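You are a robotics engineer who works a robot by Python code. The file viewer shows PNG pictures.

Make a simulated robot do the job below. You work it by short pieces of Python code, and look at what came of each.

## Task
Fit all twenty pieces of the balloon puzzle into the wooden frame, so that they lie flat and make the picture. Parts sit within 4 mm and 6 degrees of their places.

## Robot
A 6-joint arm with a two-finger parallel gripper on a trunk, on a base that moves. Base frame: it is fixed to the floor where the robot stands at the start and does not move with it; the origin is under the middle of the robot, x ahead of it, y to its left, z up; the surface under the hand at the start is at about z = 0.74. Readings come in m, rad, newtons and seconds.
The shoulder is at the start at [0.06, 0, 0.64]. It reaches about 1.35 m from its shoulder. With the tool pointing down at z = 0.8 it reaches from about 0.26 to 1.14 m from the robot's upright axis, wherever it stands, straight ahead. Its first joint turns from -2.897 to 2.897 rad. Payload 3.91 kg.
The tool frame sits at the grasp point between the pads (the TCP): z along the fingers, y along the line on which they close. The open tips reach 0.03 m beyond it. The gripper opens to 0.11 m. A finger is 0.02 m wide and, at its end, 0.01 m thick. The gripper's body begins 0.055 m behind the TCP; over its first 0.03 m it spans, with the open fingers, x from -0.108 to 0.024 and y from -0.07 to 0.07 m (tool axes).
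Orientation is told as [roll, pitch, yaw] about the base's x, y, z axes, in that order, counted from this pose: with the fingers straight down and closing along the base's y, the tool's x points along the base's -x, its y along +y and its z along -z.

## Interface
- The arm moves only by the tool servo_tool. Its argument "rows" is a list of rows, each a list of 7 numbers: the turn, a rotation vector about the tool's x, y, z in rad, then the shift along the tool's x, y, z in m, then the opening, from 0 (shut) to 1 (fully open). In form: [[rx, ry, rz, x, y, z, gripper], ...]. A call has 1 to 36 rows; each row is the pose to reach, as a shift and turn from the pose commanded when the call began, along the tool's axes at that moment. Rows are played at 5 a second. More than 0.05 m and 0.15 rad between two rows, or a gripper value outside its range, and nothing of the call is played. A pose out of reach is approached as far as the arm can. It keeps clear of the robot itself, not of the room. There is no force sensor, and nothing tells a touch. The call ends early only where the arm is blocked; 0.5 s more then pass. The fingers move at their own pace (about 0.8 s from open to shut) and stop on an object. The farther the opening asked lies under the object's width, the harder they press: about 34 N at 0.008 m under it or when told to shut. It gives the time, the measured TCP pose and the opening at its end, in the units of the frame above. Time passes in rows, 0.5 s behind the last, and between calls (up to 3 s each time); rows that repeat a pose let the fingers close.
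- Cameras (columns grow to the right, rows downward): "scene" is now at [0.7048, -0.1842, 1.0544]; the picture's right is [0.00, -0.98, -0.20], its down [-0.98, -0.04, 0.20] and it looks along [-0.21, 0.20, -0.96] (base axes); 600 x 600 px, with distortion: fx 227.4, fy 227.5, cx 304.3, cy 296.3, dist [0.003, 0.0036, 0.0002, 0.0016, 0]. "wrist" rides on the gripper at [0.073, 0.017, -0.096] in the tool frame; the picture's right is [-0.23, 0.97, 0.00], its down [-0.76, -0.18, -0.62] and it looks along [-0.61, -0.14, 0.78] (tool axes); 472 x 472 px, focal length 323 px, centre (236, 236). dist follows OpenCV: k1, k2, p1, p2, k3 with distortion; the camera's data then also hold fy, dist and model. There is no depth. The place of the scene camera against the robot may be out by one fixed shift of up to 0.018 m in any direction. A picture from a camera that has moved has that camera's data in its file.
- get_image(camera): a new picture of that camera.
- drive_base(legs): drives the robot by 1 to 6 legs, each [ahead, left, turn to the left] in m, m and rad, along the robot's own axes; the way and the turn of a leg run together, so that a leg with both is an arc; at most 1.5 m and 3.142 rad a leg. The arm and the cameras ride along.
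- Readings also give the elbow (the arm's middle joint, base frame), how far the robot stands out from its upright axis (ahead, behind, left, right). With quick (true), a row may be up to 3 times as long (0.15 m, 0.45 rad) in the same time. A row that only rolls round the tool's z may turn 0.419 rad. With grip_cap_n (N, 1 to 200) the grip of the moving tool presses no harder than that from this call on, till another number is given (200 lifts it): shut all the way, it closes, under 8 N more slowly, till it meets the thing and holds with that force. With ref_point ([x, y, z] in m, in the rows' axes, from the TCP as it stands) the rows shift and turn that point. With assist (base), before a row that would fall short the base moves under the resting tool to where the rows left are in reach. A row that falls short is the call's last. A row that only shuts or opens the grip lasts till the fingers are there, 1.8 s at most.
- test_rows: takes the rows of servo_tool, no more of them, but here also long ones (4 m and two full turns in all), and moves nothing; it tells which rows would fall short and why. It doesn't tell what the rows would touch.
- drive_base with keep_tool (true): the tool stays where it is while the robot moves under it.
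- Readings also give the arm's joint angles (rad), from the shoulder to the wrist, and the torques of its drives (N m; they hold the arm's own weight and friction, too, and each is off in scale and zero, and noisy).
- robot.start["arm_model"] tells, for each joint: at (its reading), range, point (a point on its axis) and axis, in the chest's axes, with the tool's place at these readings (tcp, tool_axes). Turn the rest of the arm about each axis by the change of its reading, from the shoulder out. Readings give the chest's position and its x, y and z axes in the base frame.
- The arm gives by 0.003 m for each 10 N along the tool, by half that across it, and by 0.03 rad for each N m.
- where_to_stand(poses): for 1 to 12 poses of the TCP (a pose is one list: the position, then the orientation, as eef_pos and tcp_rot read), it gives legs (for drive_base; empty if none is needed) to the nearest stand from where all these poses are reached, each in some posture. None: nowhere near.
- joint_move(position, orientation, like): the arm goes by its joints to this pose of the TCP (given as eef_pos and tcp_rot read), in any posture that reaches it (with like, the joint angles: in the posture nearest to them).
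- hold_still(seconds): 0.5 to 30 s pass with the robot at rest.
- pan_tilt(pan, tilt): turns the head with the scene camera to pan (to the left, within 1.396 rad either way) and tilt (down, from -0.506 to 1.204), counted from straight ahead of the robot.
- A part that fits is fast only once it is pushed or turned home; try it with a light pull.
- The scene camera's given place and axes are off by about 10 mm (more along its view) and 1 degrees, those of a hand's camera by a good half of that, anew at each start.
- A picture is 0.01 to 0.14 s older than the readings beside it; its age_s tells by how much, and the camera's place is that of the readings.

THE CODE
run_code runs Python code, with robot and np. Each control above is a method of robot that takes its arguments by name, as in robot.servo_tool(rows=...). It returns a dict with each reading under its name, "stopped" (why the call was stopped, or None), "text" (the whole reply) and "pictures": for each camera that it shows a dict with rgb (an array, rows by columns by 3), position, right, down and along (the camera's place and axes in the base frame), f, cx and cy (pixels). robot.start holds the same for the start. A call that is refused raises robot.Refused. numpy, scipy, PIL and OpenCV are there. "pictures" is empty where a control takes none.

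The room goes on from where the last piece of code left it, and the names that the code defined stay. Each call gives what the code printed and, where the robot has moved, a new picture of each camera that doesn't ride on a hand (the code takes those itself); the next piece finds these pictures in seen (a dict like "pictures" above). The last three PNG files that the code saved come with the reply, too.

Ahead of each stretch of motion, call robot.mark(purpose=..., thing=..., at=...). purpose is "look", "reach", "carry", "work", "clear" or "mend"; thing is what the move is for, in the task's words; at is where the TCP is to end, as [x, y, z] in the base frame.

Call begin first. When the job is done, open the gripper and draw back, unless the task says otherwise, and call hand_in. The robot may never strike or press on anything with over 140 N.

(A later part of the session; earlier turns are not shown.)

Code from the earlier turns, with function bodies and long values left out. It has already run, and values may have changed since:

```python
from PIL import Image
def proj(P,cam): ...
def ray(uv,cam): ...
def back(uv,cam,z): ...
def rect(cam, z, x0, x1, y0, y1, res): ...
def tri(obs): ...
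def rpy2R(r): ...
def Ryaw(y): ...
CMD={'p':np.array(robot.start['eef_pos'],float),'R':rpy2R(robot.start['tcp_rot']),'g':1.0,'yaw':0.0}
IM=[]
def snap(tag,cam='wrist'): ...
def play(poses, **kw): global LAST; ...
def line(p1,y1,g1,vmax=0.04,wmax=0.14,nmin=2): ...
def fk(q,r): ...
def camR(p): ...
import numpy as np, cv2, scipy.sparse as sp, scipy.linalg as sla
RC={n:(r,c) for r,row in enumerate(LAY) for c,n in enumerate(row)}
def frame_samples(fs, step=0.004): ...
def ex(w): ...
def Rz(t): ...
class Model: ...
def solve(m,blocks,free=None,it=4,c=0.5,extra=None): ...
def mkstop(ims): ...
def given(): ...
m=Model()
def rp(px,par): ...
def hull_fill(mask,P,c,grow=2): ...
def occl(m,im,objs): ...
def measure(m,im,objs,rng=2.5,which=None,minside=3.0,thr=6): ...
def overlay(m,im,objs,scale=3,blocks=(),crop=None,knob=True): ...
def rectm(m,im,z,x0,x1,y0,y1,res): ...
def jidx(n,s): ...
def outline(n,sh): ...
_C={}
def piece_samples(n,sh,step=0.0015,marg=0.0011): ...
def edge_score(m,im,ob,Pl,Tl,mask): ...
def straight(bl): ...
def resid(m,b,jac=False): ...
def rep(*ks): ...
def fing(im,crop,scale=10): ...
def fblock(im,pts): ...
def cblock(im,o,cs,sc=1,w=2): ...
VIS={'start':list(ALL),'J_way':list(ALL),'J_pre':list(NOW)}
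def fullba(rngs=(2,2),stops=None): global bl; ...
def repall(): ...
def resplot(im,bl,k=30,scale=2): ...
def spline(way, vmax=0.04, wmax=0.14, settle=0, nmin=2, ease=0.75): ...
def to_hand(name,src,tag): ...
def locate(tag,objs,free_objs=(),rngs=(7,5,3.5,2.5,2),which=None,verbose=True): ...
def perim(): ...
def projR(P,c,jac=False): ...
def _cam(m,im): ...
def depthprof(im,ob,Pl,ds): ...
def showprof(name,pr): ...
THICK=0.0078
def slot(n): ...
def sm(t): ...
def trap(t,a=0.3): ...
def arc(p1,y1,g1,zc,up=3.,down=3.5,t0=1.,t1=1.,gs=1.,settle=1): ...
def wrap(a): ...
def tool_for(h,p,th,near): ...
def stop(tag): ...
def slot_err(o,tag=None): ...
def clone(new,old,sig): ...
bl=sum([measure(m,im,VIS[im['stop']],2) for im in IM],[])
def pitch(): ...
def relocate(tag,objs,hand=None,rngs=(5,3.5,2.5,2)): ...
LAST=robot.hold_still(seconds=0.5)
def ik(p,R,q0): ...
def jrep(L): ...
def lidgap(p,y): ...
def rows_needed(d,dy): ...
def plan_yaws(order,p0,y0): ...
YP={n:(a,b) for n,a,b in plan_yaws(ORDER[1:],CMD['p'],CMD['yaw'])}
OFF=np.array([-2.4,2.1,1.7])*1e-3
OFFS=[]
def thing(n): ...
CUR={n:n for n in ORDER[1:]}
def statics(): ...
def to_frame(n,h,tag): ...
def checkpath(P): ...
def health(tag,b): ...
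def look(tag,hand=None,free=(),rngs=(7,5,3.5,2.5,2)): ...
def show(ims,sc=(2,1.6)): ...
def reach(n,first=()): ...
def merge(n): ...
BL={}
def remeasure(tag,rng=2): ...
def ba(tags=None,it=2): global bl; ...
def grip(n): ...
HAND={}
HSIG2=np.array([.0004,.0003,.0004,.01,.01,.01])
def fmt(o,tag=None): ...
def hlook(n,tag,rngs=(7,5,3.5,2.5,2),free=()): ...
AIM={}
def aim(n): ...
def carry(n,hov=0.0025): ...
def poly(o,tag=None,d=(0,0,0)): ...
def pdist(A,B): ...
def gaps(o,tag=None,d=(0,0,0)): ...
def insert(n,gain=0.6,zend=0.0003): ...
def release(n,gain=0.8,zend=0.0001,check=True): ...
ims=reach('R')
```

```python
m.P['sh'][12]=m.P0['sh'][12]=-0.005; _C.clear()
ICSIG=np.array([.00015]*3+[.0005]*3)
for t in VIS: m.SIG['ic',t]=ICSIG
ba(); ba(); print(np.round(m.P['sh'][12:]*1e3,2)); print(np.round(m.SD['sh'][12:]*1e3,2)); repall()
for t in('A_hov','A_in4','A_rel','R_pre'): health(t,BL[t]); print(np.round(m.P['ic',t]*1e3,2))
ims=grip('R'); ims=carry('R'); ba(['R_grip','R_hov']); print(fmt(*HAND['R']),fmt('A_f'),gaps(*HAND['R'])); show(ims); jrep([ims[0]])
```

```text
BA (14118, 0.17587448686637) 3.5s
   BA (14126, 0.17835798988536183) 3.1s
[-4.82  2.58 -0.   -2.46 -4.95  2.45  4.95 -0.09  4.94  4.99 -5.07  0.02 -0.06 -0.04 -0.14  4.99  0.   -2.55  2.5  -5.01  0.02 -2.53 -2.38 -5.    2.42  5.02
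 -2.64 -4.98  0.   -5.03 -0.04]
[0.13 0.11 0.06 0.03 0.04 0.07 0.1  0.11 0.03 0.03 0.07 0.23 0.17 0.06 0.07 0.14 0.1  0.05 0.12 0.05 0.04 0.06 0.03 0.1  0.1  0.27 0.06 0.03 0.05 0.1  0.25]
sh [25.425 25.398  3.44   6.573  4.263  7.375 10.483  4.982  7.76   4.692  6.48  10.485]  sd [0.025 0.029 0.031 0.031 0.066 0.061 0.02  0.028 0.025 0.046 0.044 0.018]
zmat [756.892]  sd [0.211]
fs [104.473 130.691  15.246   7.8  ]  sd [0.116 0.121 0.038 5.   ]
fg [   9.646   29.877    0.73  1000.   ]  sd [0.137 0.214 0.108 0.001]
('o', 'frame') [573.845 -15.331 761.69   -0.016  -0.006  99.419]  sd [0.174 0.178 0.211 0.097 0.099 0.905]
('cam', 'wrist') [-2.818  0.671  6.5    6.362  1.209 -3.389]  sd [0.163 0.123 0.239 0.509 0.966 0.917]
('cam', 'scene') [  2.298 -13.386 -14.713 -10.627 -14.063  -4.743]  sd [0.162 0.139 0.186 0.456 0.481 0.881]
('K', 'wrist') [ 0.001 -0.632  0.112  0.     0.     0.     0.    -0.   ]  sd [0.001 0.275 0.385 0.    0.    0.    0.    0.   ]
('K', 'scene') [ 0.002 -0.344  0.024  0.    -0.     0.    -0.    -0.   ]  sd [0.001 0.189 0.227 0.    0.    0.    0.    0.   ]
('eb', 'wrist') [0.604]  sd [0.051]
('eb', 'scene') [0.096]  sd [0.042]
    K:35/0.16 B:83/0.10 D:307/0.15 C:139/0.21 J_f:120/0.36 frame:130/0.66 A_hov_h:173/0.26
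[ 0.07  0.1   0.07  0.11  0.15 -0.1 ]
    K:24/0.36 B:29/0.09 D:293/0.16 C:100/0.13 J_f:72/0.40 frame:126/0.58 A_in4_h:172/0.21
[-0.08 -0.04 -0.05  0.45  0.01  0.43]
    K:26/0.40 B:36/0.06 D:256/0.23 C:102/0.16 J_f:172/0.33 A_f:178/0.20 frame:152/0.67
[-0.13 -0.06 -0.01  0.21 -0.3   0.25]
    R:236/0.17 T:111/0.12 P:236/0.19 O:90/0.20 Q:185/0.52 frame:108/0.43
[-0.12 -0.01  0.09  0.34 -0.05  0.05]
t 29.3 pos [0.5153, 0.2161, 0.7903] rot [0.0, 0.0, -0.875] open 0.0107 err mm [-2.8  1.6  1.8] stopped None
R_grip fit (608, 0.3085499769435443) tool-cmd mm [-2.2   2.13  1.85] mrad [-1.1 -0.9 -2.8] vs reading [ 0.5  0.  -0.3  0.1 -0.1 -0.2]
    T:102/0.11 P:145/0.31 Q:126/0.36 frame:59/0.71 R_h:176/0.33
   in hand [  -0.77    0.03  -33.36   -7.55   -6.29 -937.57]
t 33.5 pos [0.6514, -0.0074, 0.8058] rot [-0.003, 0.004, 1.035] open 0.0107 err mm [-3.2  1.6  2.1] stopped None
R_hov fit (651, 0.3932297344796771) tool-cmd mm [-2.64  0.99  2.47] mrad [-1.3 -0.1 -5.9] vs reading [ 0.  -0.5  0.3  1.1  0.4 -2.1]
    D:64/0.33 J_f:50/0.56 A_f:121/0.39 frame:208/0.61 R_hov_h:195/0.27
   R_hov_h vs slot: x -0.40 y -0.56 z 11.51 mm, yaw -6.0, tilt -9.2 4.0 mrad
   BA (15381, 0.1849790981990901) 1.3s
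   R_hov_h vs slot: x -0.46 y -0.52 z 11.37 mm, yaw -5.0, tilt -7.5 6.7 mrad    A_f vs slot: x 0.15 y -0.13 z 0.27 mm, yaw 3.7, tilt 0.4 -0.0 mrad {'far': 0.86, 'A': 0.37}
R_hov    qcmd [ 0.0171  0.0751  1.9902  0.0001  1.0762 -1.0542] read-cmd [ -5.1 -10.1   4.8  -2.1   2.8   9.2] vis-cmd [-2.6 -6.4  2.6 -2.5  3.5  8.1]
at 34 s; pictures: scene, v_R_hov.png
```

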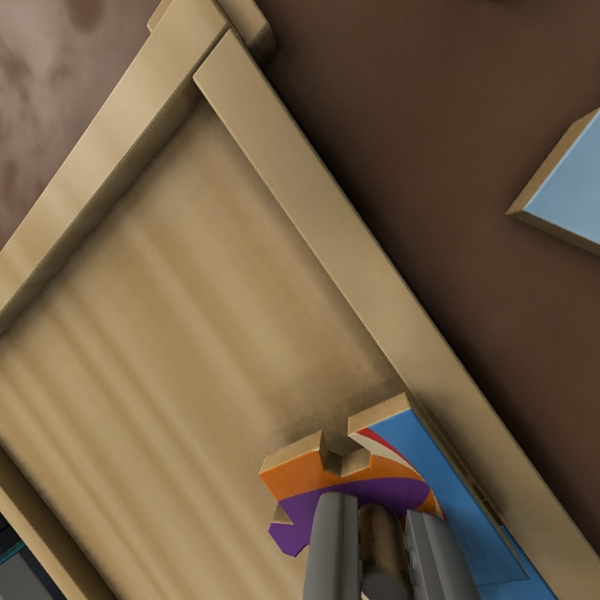

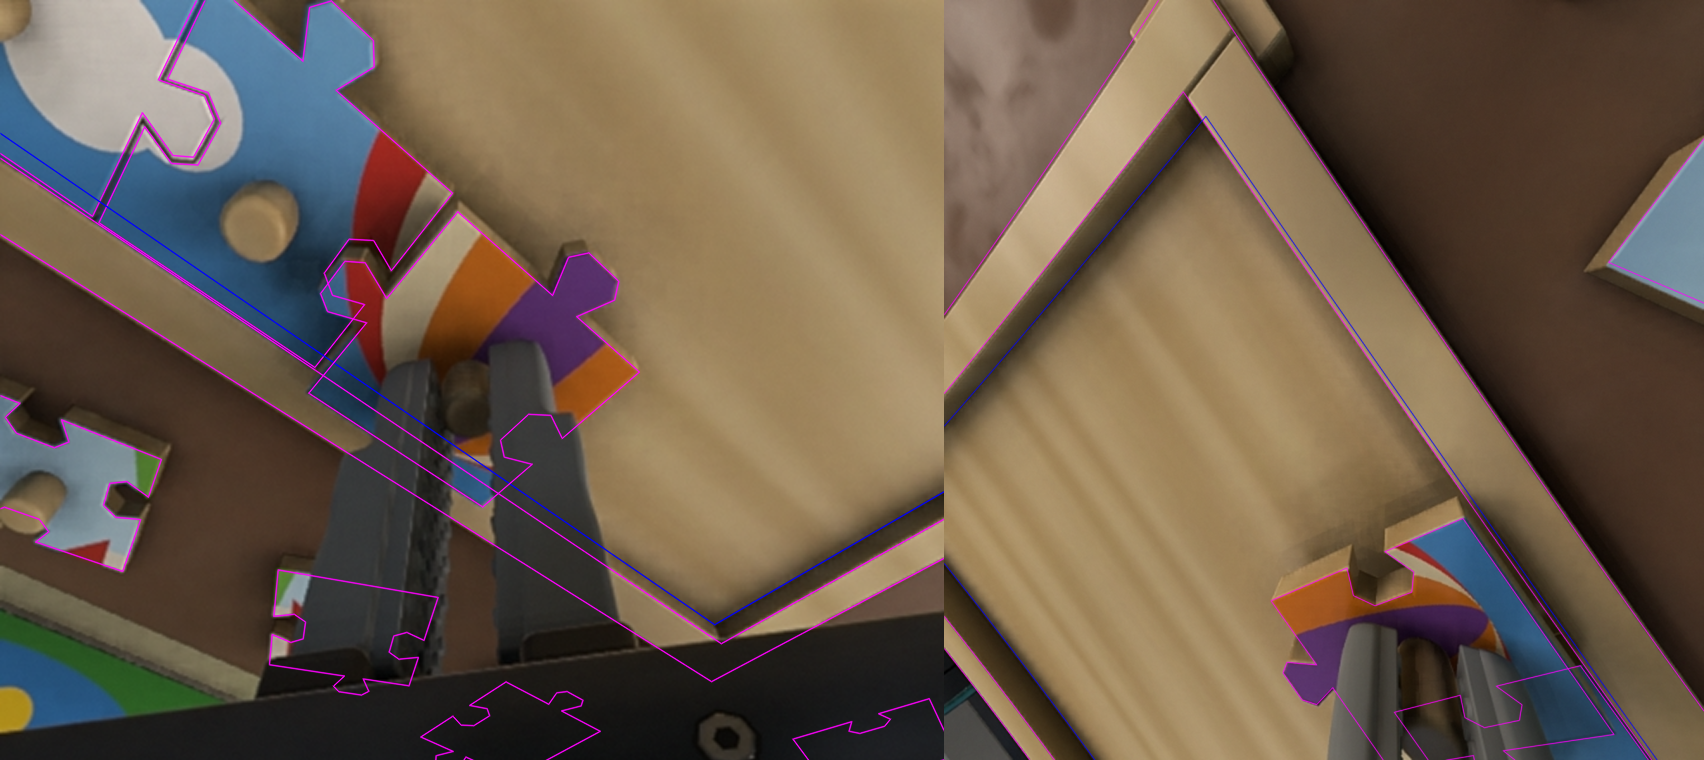

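```python
m.P['sh'][12:]=m.P0['sh'][12:]=np.round(m.P['sh'][12:]/.0025)*.0025; m.SIG['sh'][12:]=2e-5
ba(['R_hov']); health('R_hov',BL['R_hov']); print(fmt(*HAND['R'])); rep(('ic','R_hov'),('vs','scene'))
Image.fromarray(overlay(m,ims[1],VIS['R_hov'],3,blocks=bl,knob=False)).save('a.png'); Image.fromarray(resplot(ims[0],bl,scale=3)).save('b.png'); Image.fromarray(resplot(ims[1],bl,scale=2)).save('c.png')
```

```text
BA (15384, 0.1877065726826933) 1.3s
    D:64/0.15 J_f:50/0.40 A_f:121/0.28 frame:204/0.55 R_hov_h:198/0.26
   R_hov_h vs slot: x -0.46 y -0.55 z 11.37 mm, yaw -5.5, tilt -6.9 7.2 mrad
('ic', 'R_hov') [-0.134  0.003 -0.019 -0.234  0.001  0.215]  sd [0.099 0.093 0.095 0.451 0.455 0.432]
('vs', 'scene') [-2.309 -8.969  0.   ]  sd [0.071 0.075 0.01 ]
at 34 s; pictures: a.png, b.png, c.png
```

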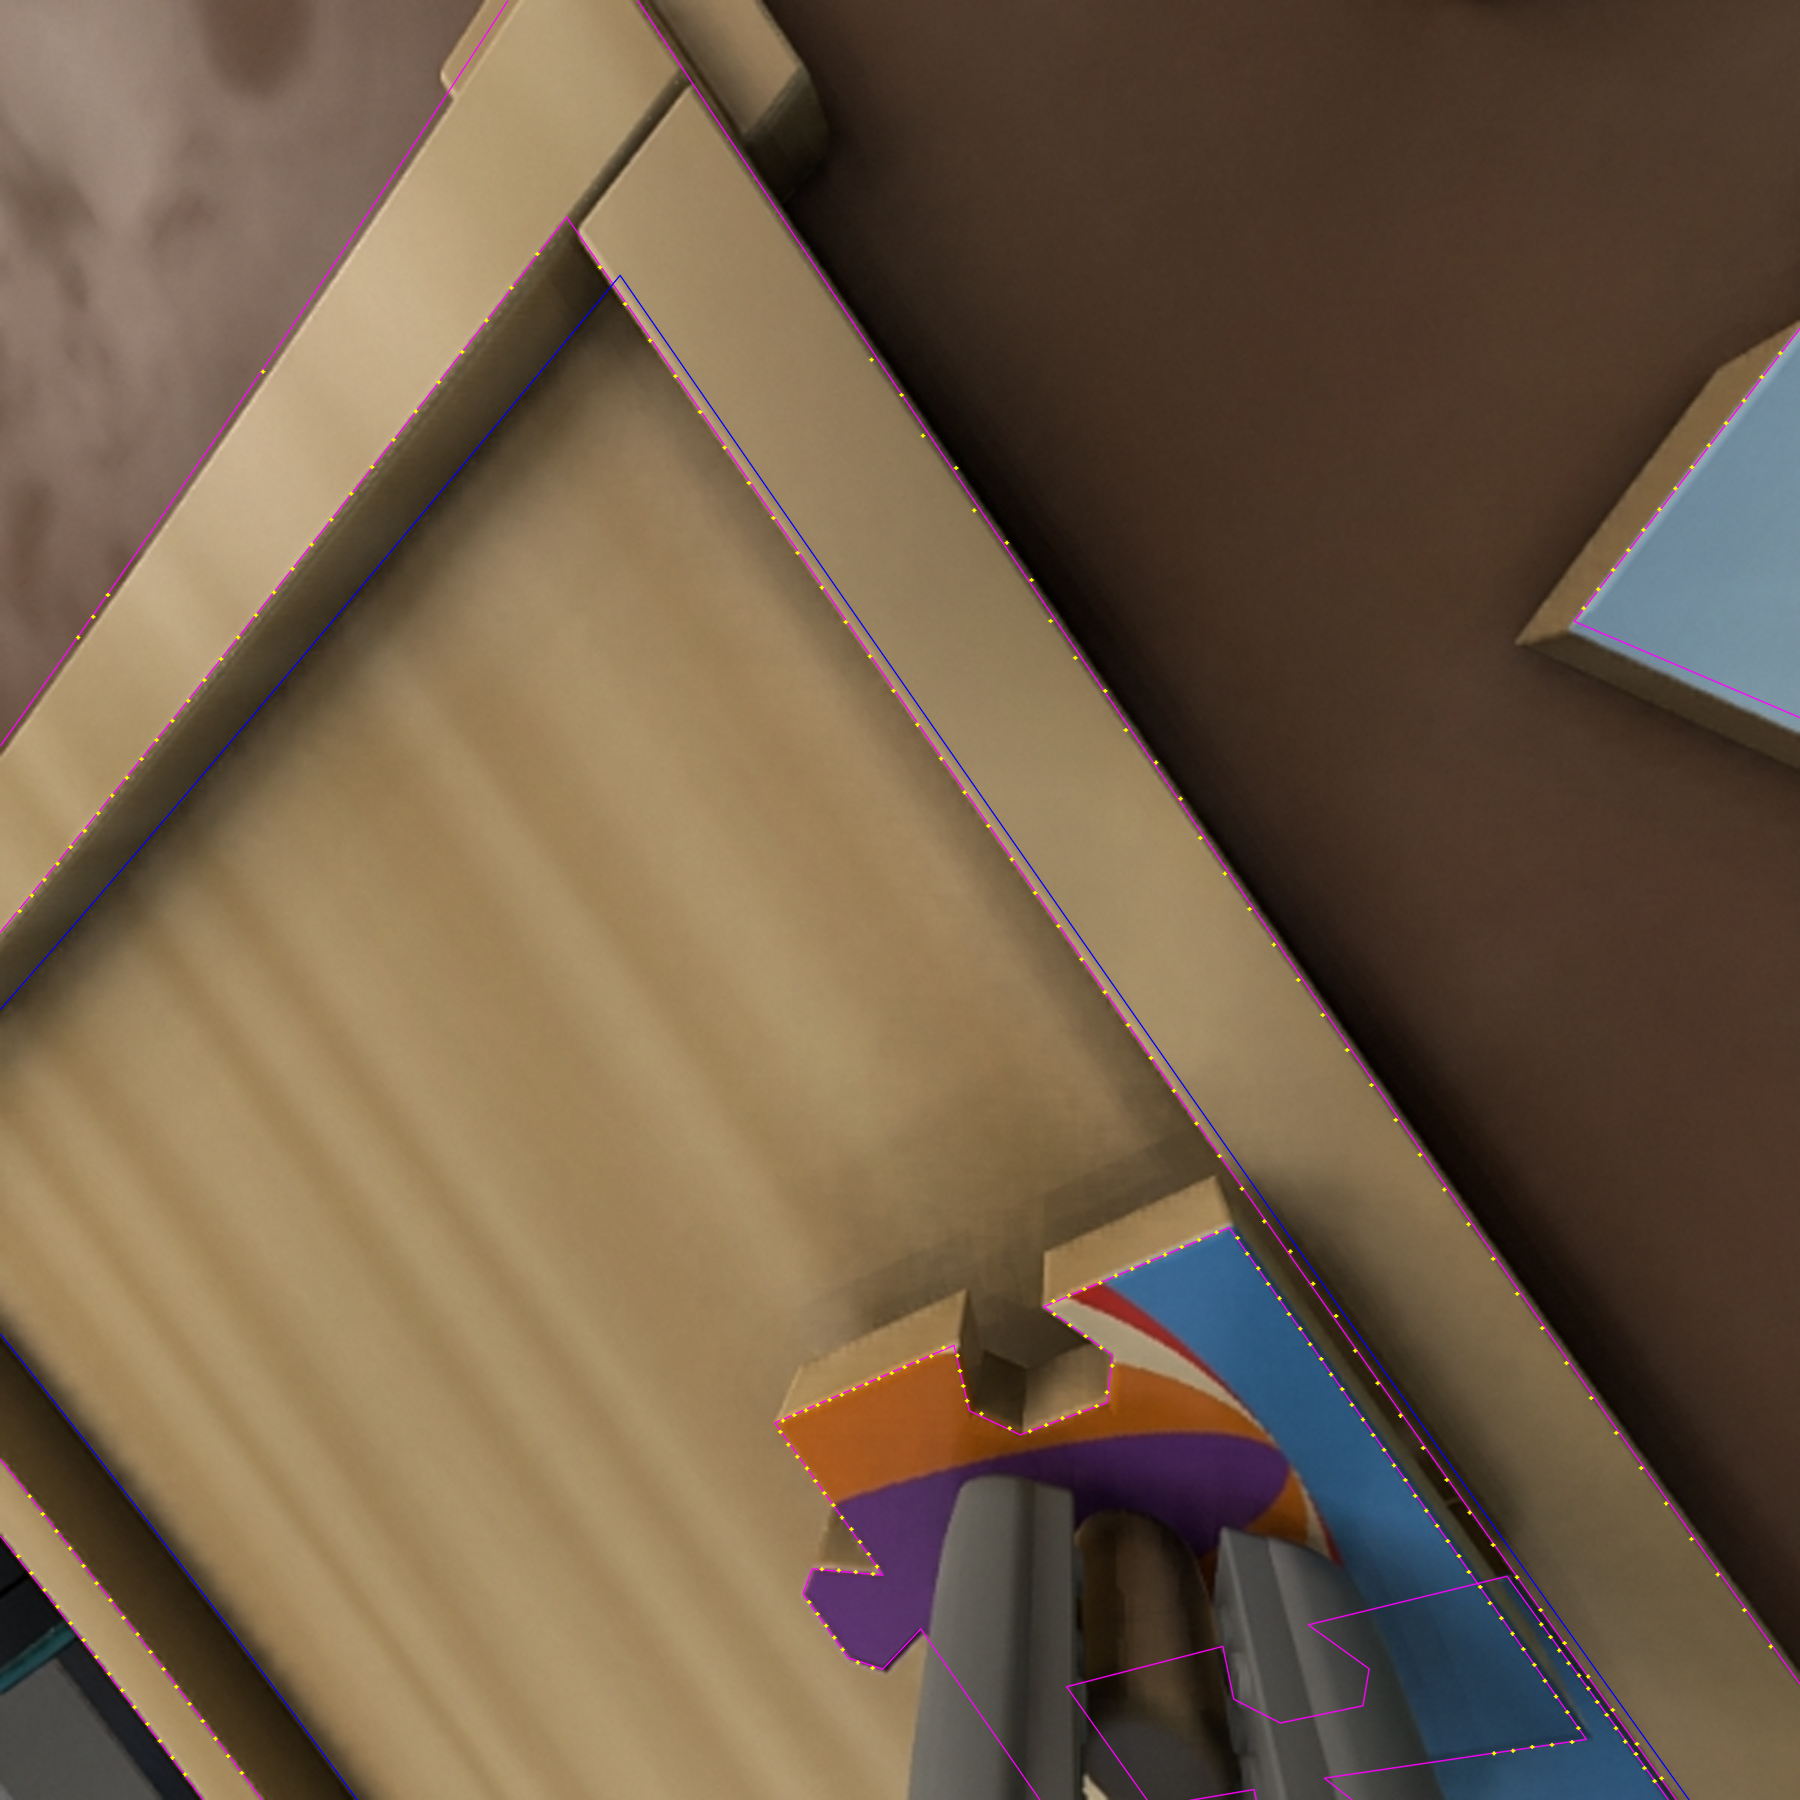

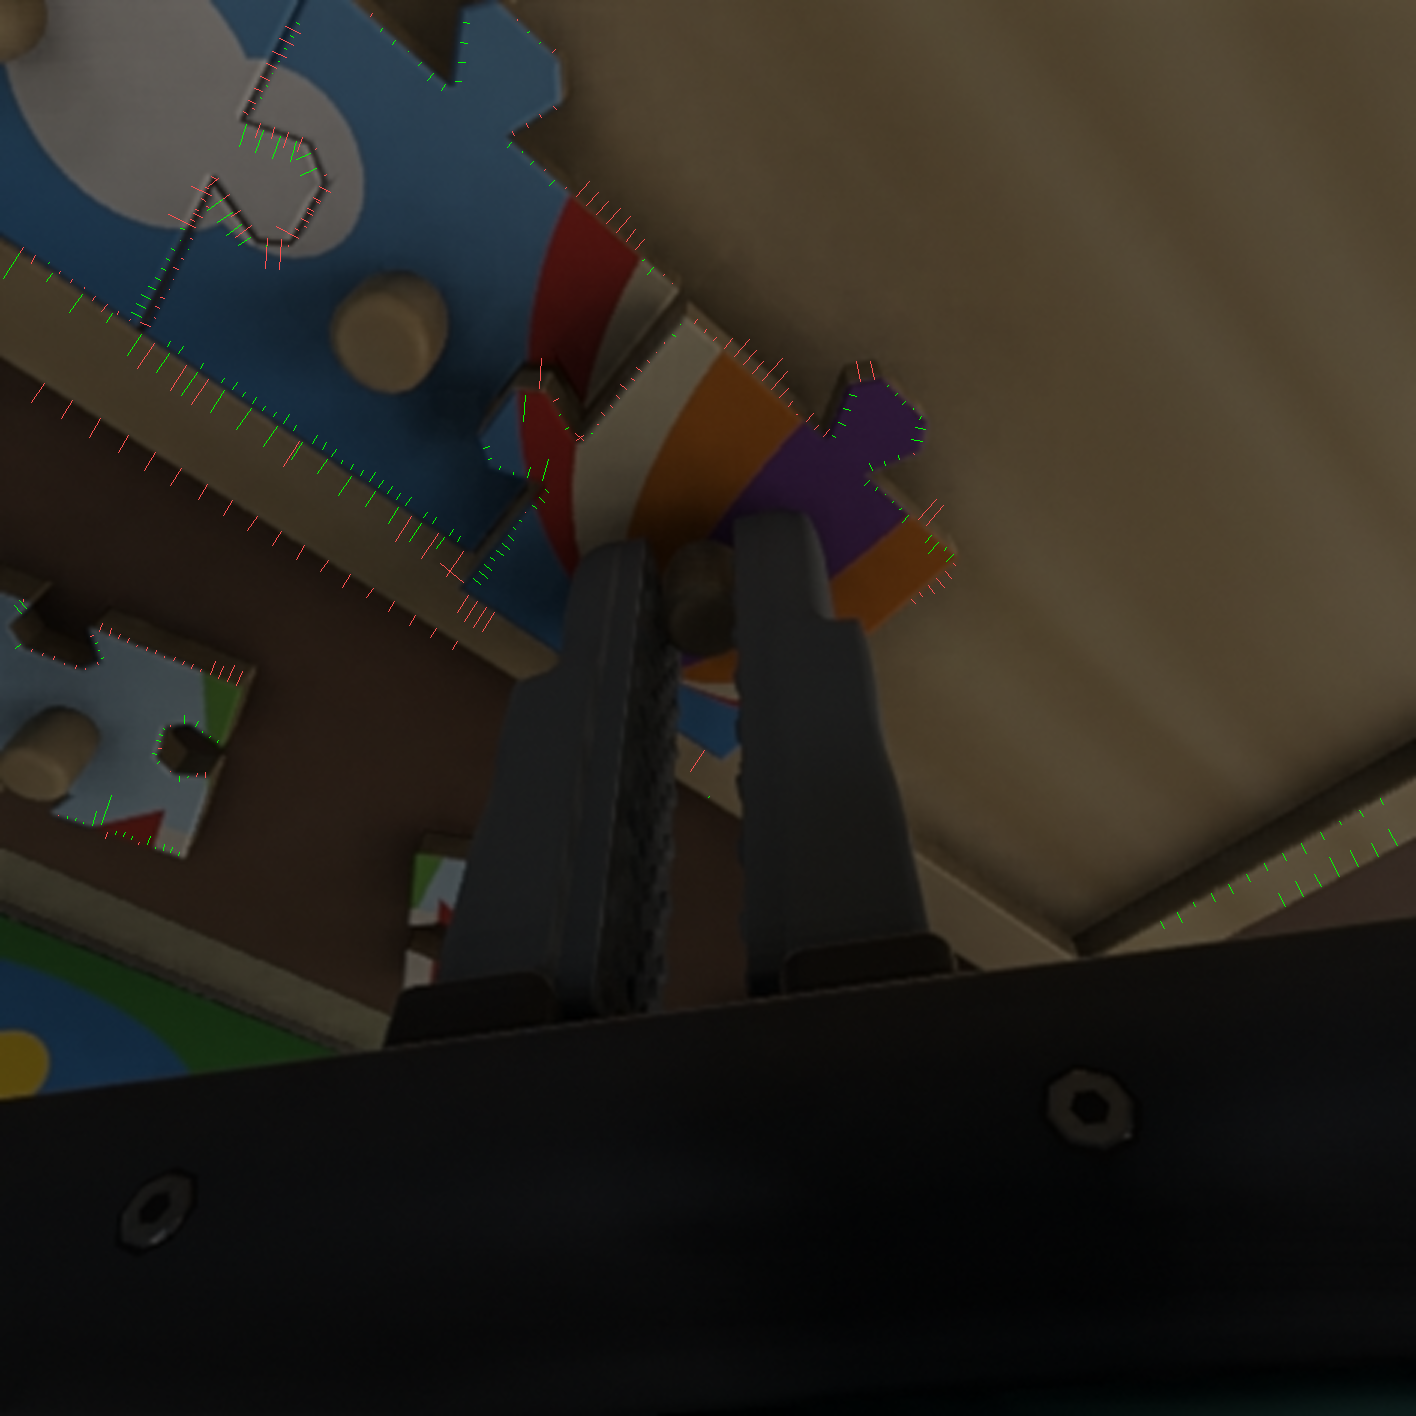

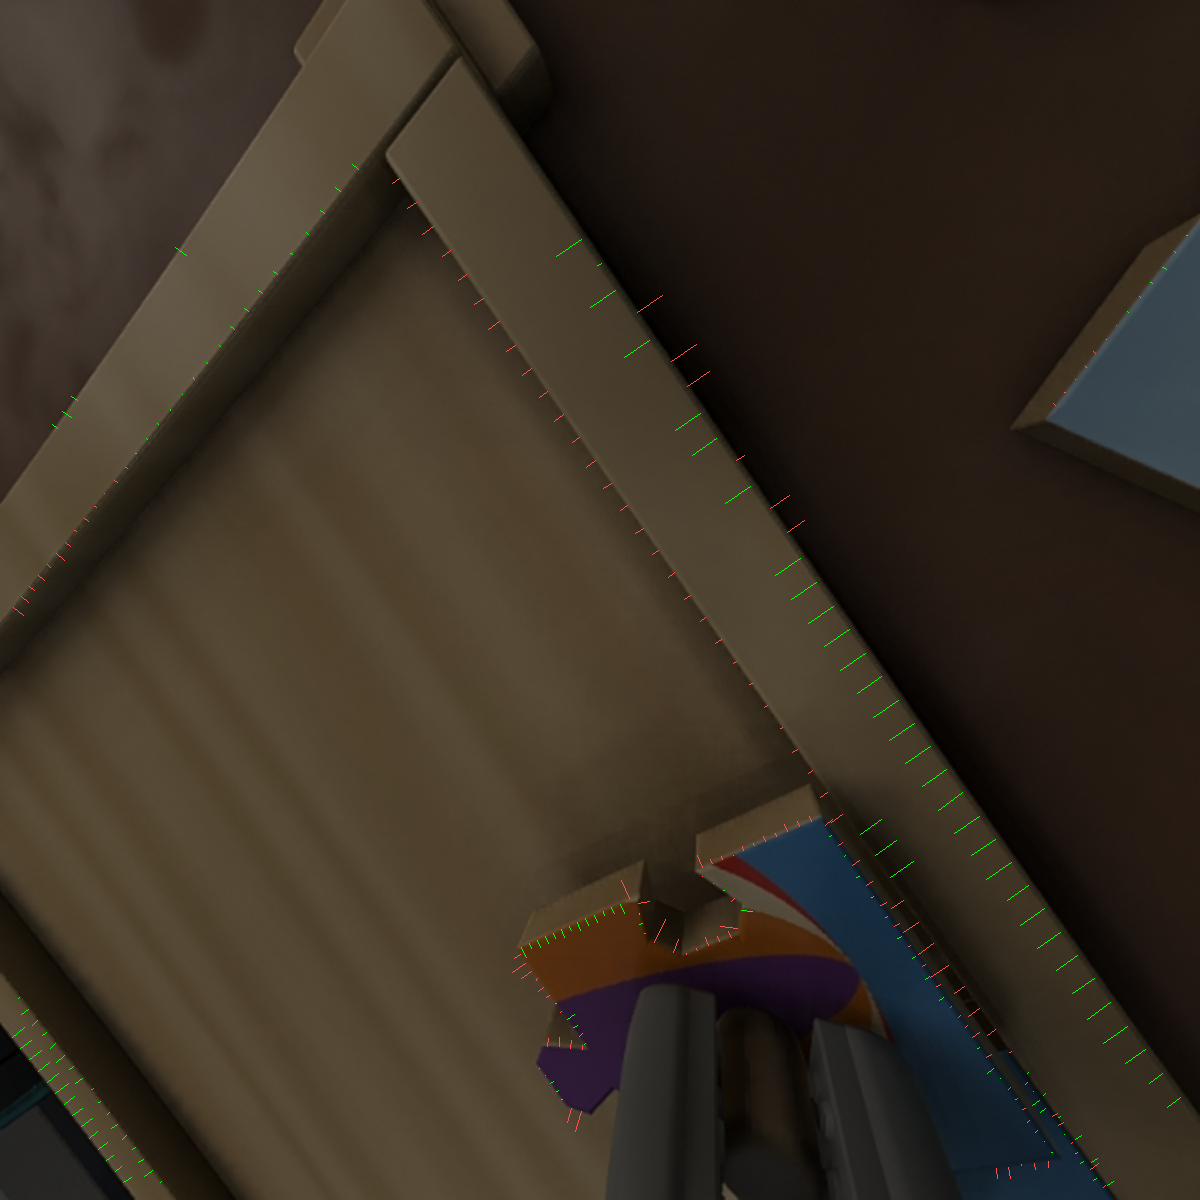

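```python
OFFIN=np.array([-2.2,2.3,1.7])*1e-3
def insert(n,mix=0.5,zend=0.0008,extra=(0,0)):
    h,tag=HAND[n]; p,R,_=m.pose(h,tag); s,th=aim(n); e=p-s; dy=wrap(np.arctan2(R[1,0],R[0,0])-th)
    off=m.tool(tag)[0]-CMD['p']; ep=e+mix*(OFFIN-off)
    p0=CMD['p'].copy(); y=CMD['yaw']-0.6*dy; c=np.r_[-ep[:2]+extra,0]; dz=ep[2]-zend; print('   corr mm',np.round(c[:2]*1e3,2))
    play([(p0+c+[0,0,-dz*f],y,0) for f in(.12,.4,.8,1)])
    ims=hlook(n,n+'_in%d'%len(OFFS),rngs=(5,3.5,2.5,2,2)); print('   gaps',gaps(*HAND[n]),'torques',LAST['joint torques']); return ims
ims=insert('R'); show(ims)
```

```text
corr mm [ 0.07 -0.  ]
t 34.6 pos [0.6533, -0.0076, 0.7953] rot [0.001, 0.002, 1.043] open 0.0107 err mm [-1.3  1.4  1.8] stopped None
R_in9 fit (542, 0.3634953315884366) tool-cmd mm [-2.32  1.42  2.46] mrad [-0.8 -0.1  0.1] vs reading [-0.5 -0.3  0.5 -0.1 -0.7 -1.4]
    D:58/0.42 J_f:46/0.42 A_f:108/0.35 frame:129/0.67 R_in9_h:196/0.25
   R_in9_h vs slot: x 0.18 y -0.28 z 1.22 mm, yaw 1.6, tilt -7.5 4.3 mrad
   gaps {'far': 0.33, 'A': 0.79} torques [2.0, -24.9, -0.18, -19.12, -0.13, 0.3, -0.27]
at 35 s; pictures: scene, v_R_in9.png
```

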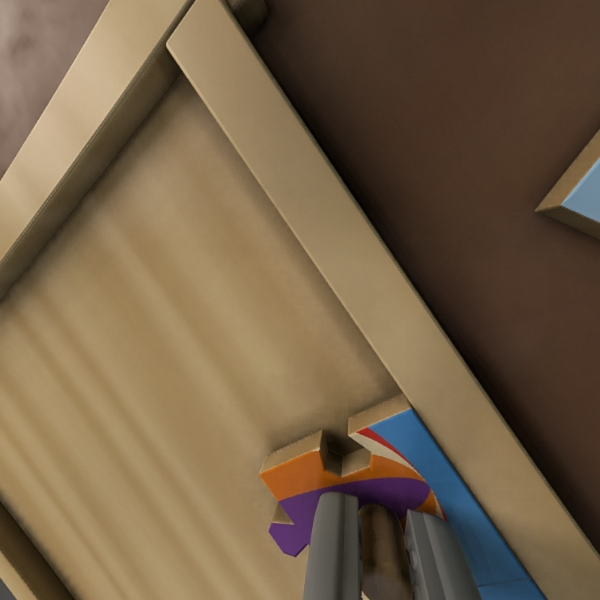

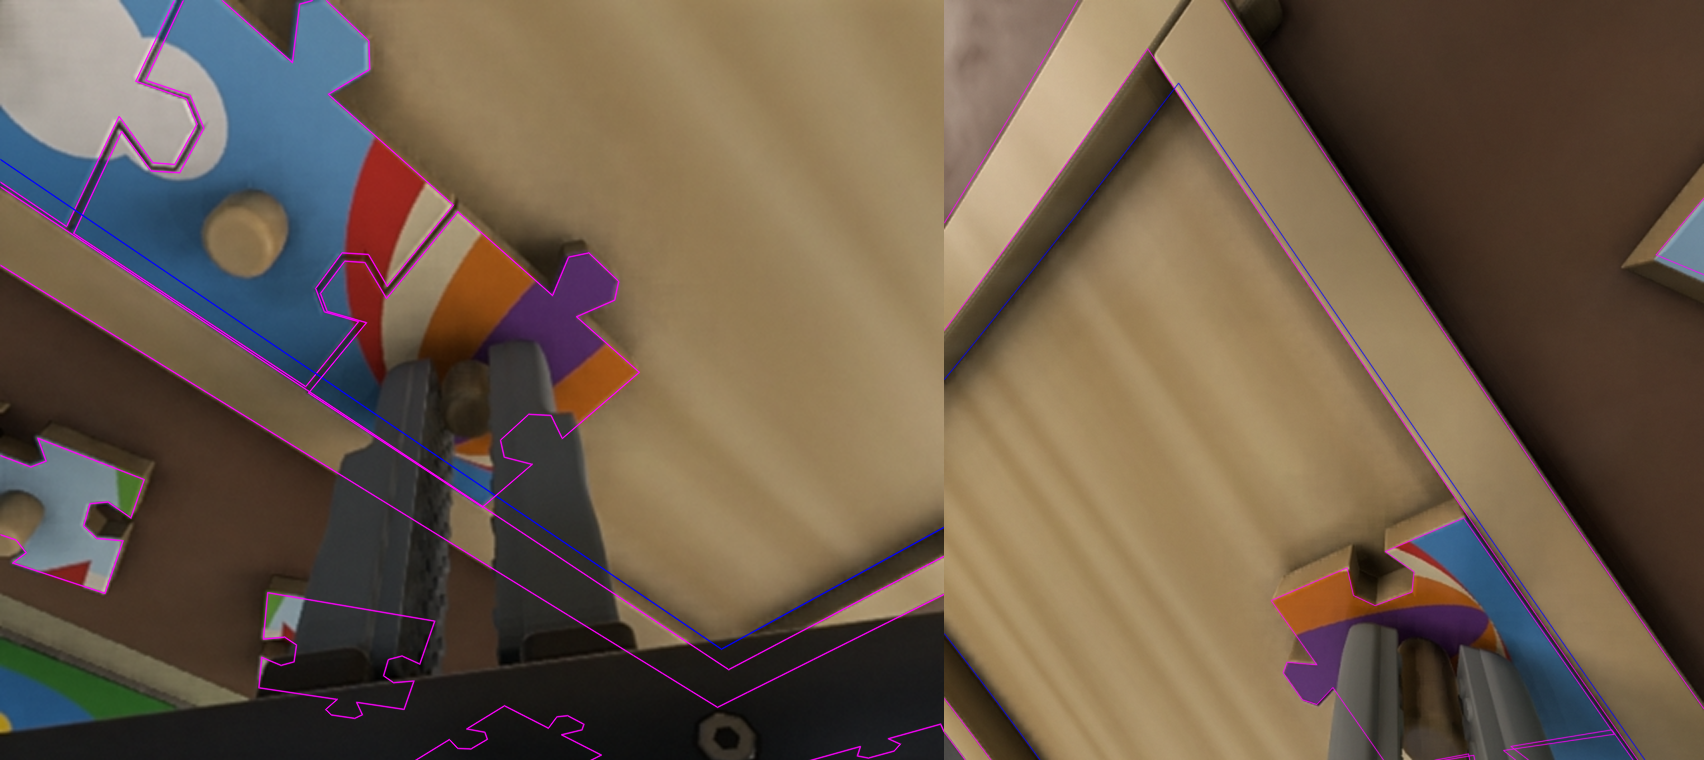

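```python
def fitq(tag,o):
    remeasure(tag); L=[resid(m,x) for x in BL[tag] if x['o']==o]
    if not L: return 0,9
    r=np.concatenate(L); return int((abs(r)<.7).sum()),np.median(abs(r))*1.48
def fetch(n,prev=None):
    ims=reach(n); q=fitq(n+'_pre',n+'_p'); d=m.P['o',n+'_p']-m.P['o',n]
    if q[0]<110 or q[1]>.55 or np.abs(d[:2]).max()>.002:
        show(ims); raise SystemExit('piece not where expected %s'%(q,))
    merge(n); ba(([prev+'_rel'] if prev else [])+[n+'_pre'])
    grip(n); ims=carry(n); ba([n+'_grip',n+'_hov']); print(fmt(*HAND[n]),gaps(*HAND[n])); show(ims); return ims
ims=release('R'); ims=fetch('S','R')
```

```text
t 35.3 pos [0.6529, -0.0074, 0.7928] rot [0.003, 0.002, 1.043] open 0.0247 err mm [-1.6  1.4 -0.1] stopped None
R_rel fit (590, 0.34127111521161796) tool-cmd mm [-2.55  1.22  1.13] mrad [-0.   0.7 -0.5] vs reading [-0.5 -0.5  0.  -0.2 -1.3 -1.6]
    D:57/0.30 J_f:46/0.51 A_f:153/0.34 R_f:174/0.32 frame:148/0.43
   R_f vs slot: x -0.31 y -0.68 z 0.31 mm, yaw 0.6, tilt -0.2 -0.3 mrad {'far': 0.9, 'A': 0.52}
t 38.6 pos [0.4702, 0.3184, 0.8066] rot [0.0, -0.002, 1.747] open 0.0297 err mm [-2.4  1.5 -0.3] stopped None
S_pre fit (362, 0.27445543268614386) tool-cmd mm [-1.28  1.76  0.72] mrad [2.  1.3 1.4] vs reading [ 0.5 -0.3  0.3 -0.6  0.   0. ]
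    S_p:255/0.29 Q:107/0.27
   piece vs map mm/mrad [-0.   0.  -8.2]
   BA (16876, 0.19367224003001918) 1.5s
t 40.0 pos [0.4705, 0.3196, 0.7891] rot [0.004, -0.001, 1.748] open 0.0109 err mm [-1.6  2.4  0.7] stopped None
S_grip fit (295, 0.19520913030785633) tool-cmd mm [-1.23  2.75  1.  ] mrad [0.9 4.3 1.2] vs reading [ 0.7 -0.5 -0.3 -0.1  0.1 -0. ]
    Q:95/0.19 S_h:200/0.20
   in hand [ -0.63   0.24 -32.14 -11.62   1.12 -80.48]
t 43.9 pos [0.6478, 0.0454, 0.8019] rot [-0.001, 0.006, 0.186] open 0.0109 err mm [-1.7  3.1 -0.5] stopped None
S_hov fit (894, 0.38313687728545737) tool-cmd mm [-1.21  2.96  0.31] mrad [-0.8  4.1  2.8] vs reading [ 0.1  0.3 -0.3  0.3 -0.4 -1.1]
    B:143/0.22 D:68/0.31 C:86/0.54 A_f:83/0.69 R_f:134/0.69 frame:175/0.80 S_hov_h:205/0.21
   S_hov_h vs slot: x 0.62 y 0.67 z 8.76 mm, yaw -0.1, tilt 2.6 8.6 mrad
   BA (18064, 0.19588339393901874) 1.3s
   S_hov_h vs slot: x 0.58 y 0.64 z 8.77 mm, yaw 0.1, tilt 5.0 8.9 mrad {'far': 0.14, 'R': -0.31}
at 44 s; pictures: scene, v_S_hov.png
```

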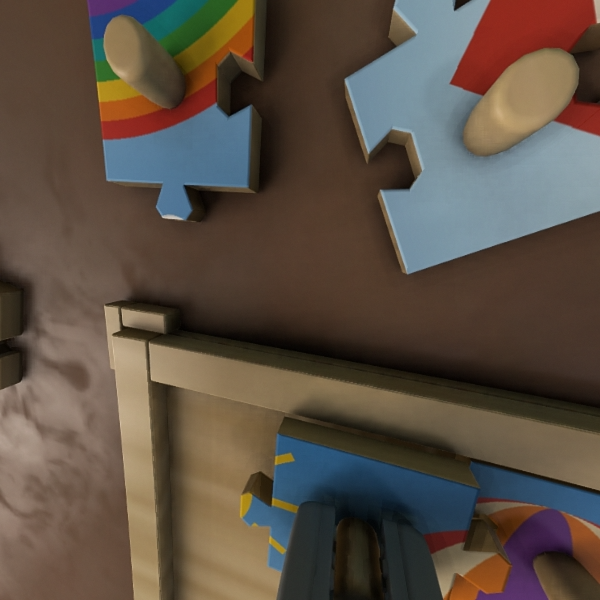

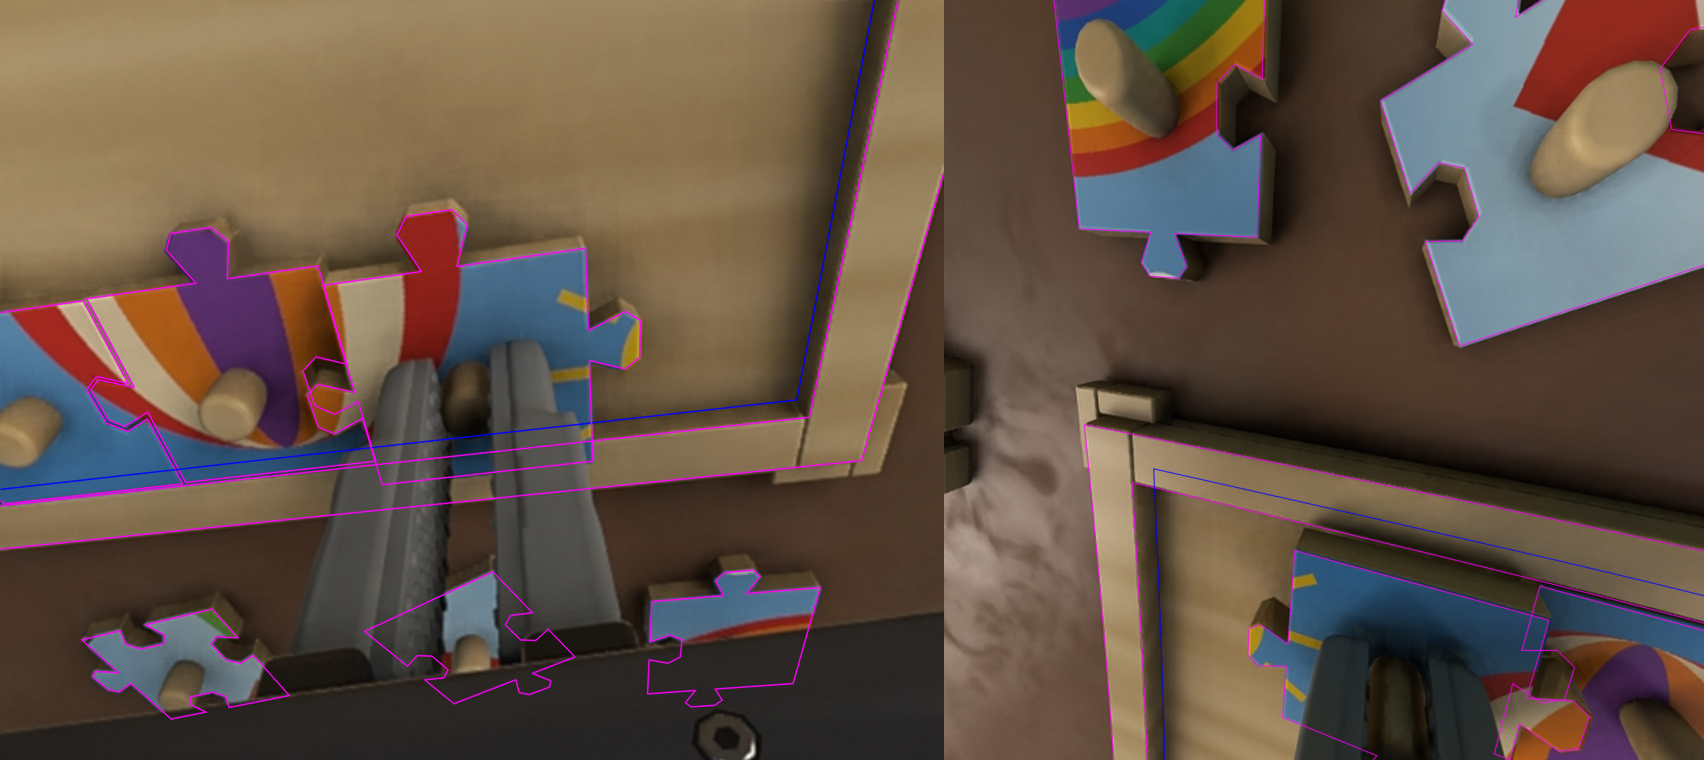

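```python
from scipy.optimize import minimize
def test_placed(tag,names):
    bakP={k:m.P[k].copy() for k in m.P}; fr=[('o',CUR[k]) for k in names]; bakS={k:(m.SIG[k],m.P0[k]) for k in fr}
    ims=[i for i in IM if i.get('stop')==tag]
    for k in fr: m.P0[k]=m.P[k].copy()
    for rng in(3,2,2):
        b=sum([measure(m,im,VIS[tag],rng) for im in ims],[]); solve(m,b,free=lambda k:k in fr+[('st',tag),('ic',tag)],c=.4)
    health(tag,b)
    for k in names: print(fmt(CUR[k]))
    m.P.update(bakP)
    for k in fr: m.SIG[k],m.P0[k]=bakS[k]
print(fmt('R_f'),fmt('A_f'),fmt('J_f'),sep='\n'); test_placed('S_hov','AR'); test_placed('R_rel','AR')
Image.fromarray(resplot(ims[0],bl,scale=3)[300:900]).save('b.png'); Image.fromarray(overlay(m,ims[0],VIS['S_hov'],8,crop=(0,100,230,270),knob=False)).save('a.png')
```

```text
R_f vs slot: x -0.25 y -0.62 z 0.12 mm, yaw 1.8, tilt 0.4 -0.1 mrad
   A_f vs slot: x 0.18 y -0.28 z 0.16 mm, yaw 2.9, tilt 0.4 0.2 mrad
   J_f vs slot: x -0.27 y -0.20 z 0.16 mm, yaw -8.7, tilt 1.0 -1.0 mrad
    B:143/0.13 D:68/0.24 C:86/0.90 A_f:84/0.34 R_f:134/0.22 frame:175/0.64 S_hov_h:205/0.14
   A_f vs slot: x 0.92 y -0.36 z 0.17 mm, yaw 5.9, tilt -0.0 0.2 mrad
   R_f vs slot: x -0.10 y -0.70 z 0.07 mm, yaw 1.5, tilt 0.8 -0.1 mrad
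    D:57/0.21 J_f:46/0.24 A_f:153/0.21 R_f:174/0.21 frame:149/0.32
   A_f vs slot: x 0.11 y -0.29 z 0.14 mm, yaw 2.8, tilt 0.7 0.3 mrad
   R_f vs slot: x -0.30 y -0.66 z 0.14 mm, yaw 1.5, tilt 0.4 -0.3 mrad
at 44 s; pictures: b.png, a.png
```

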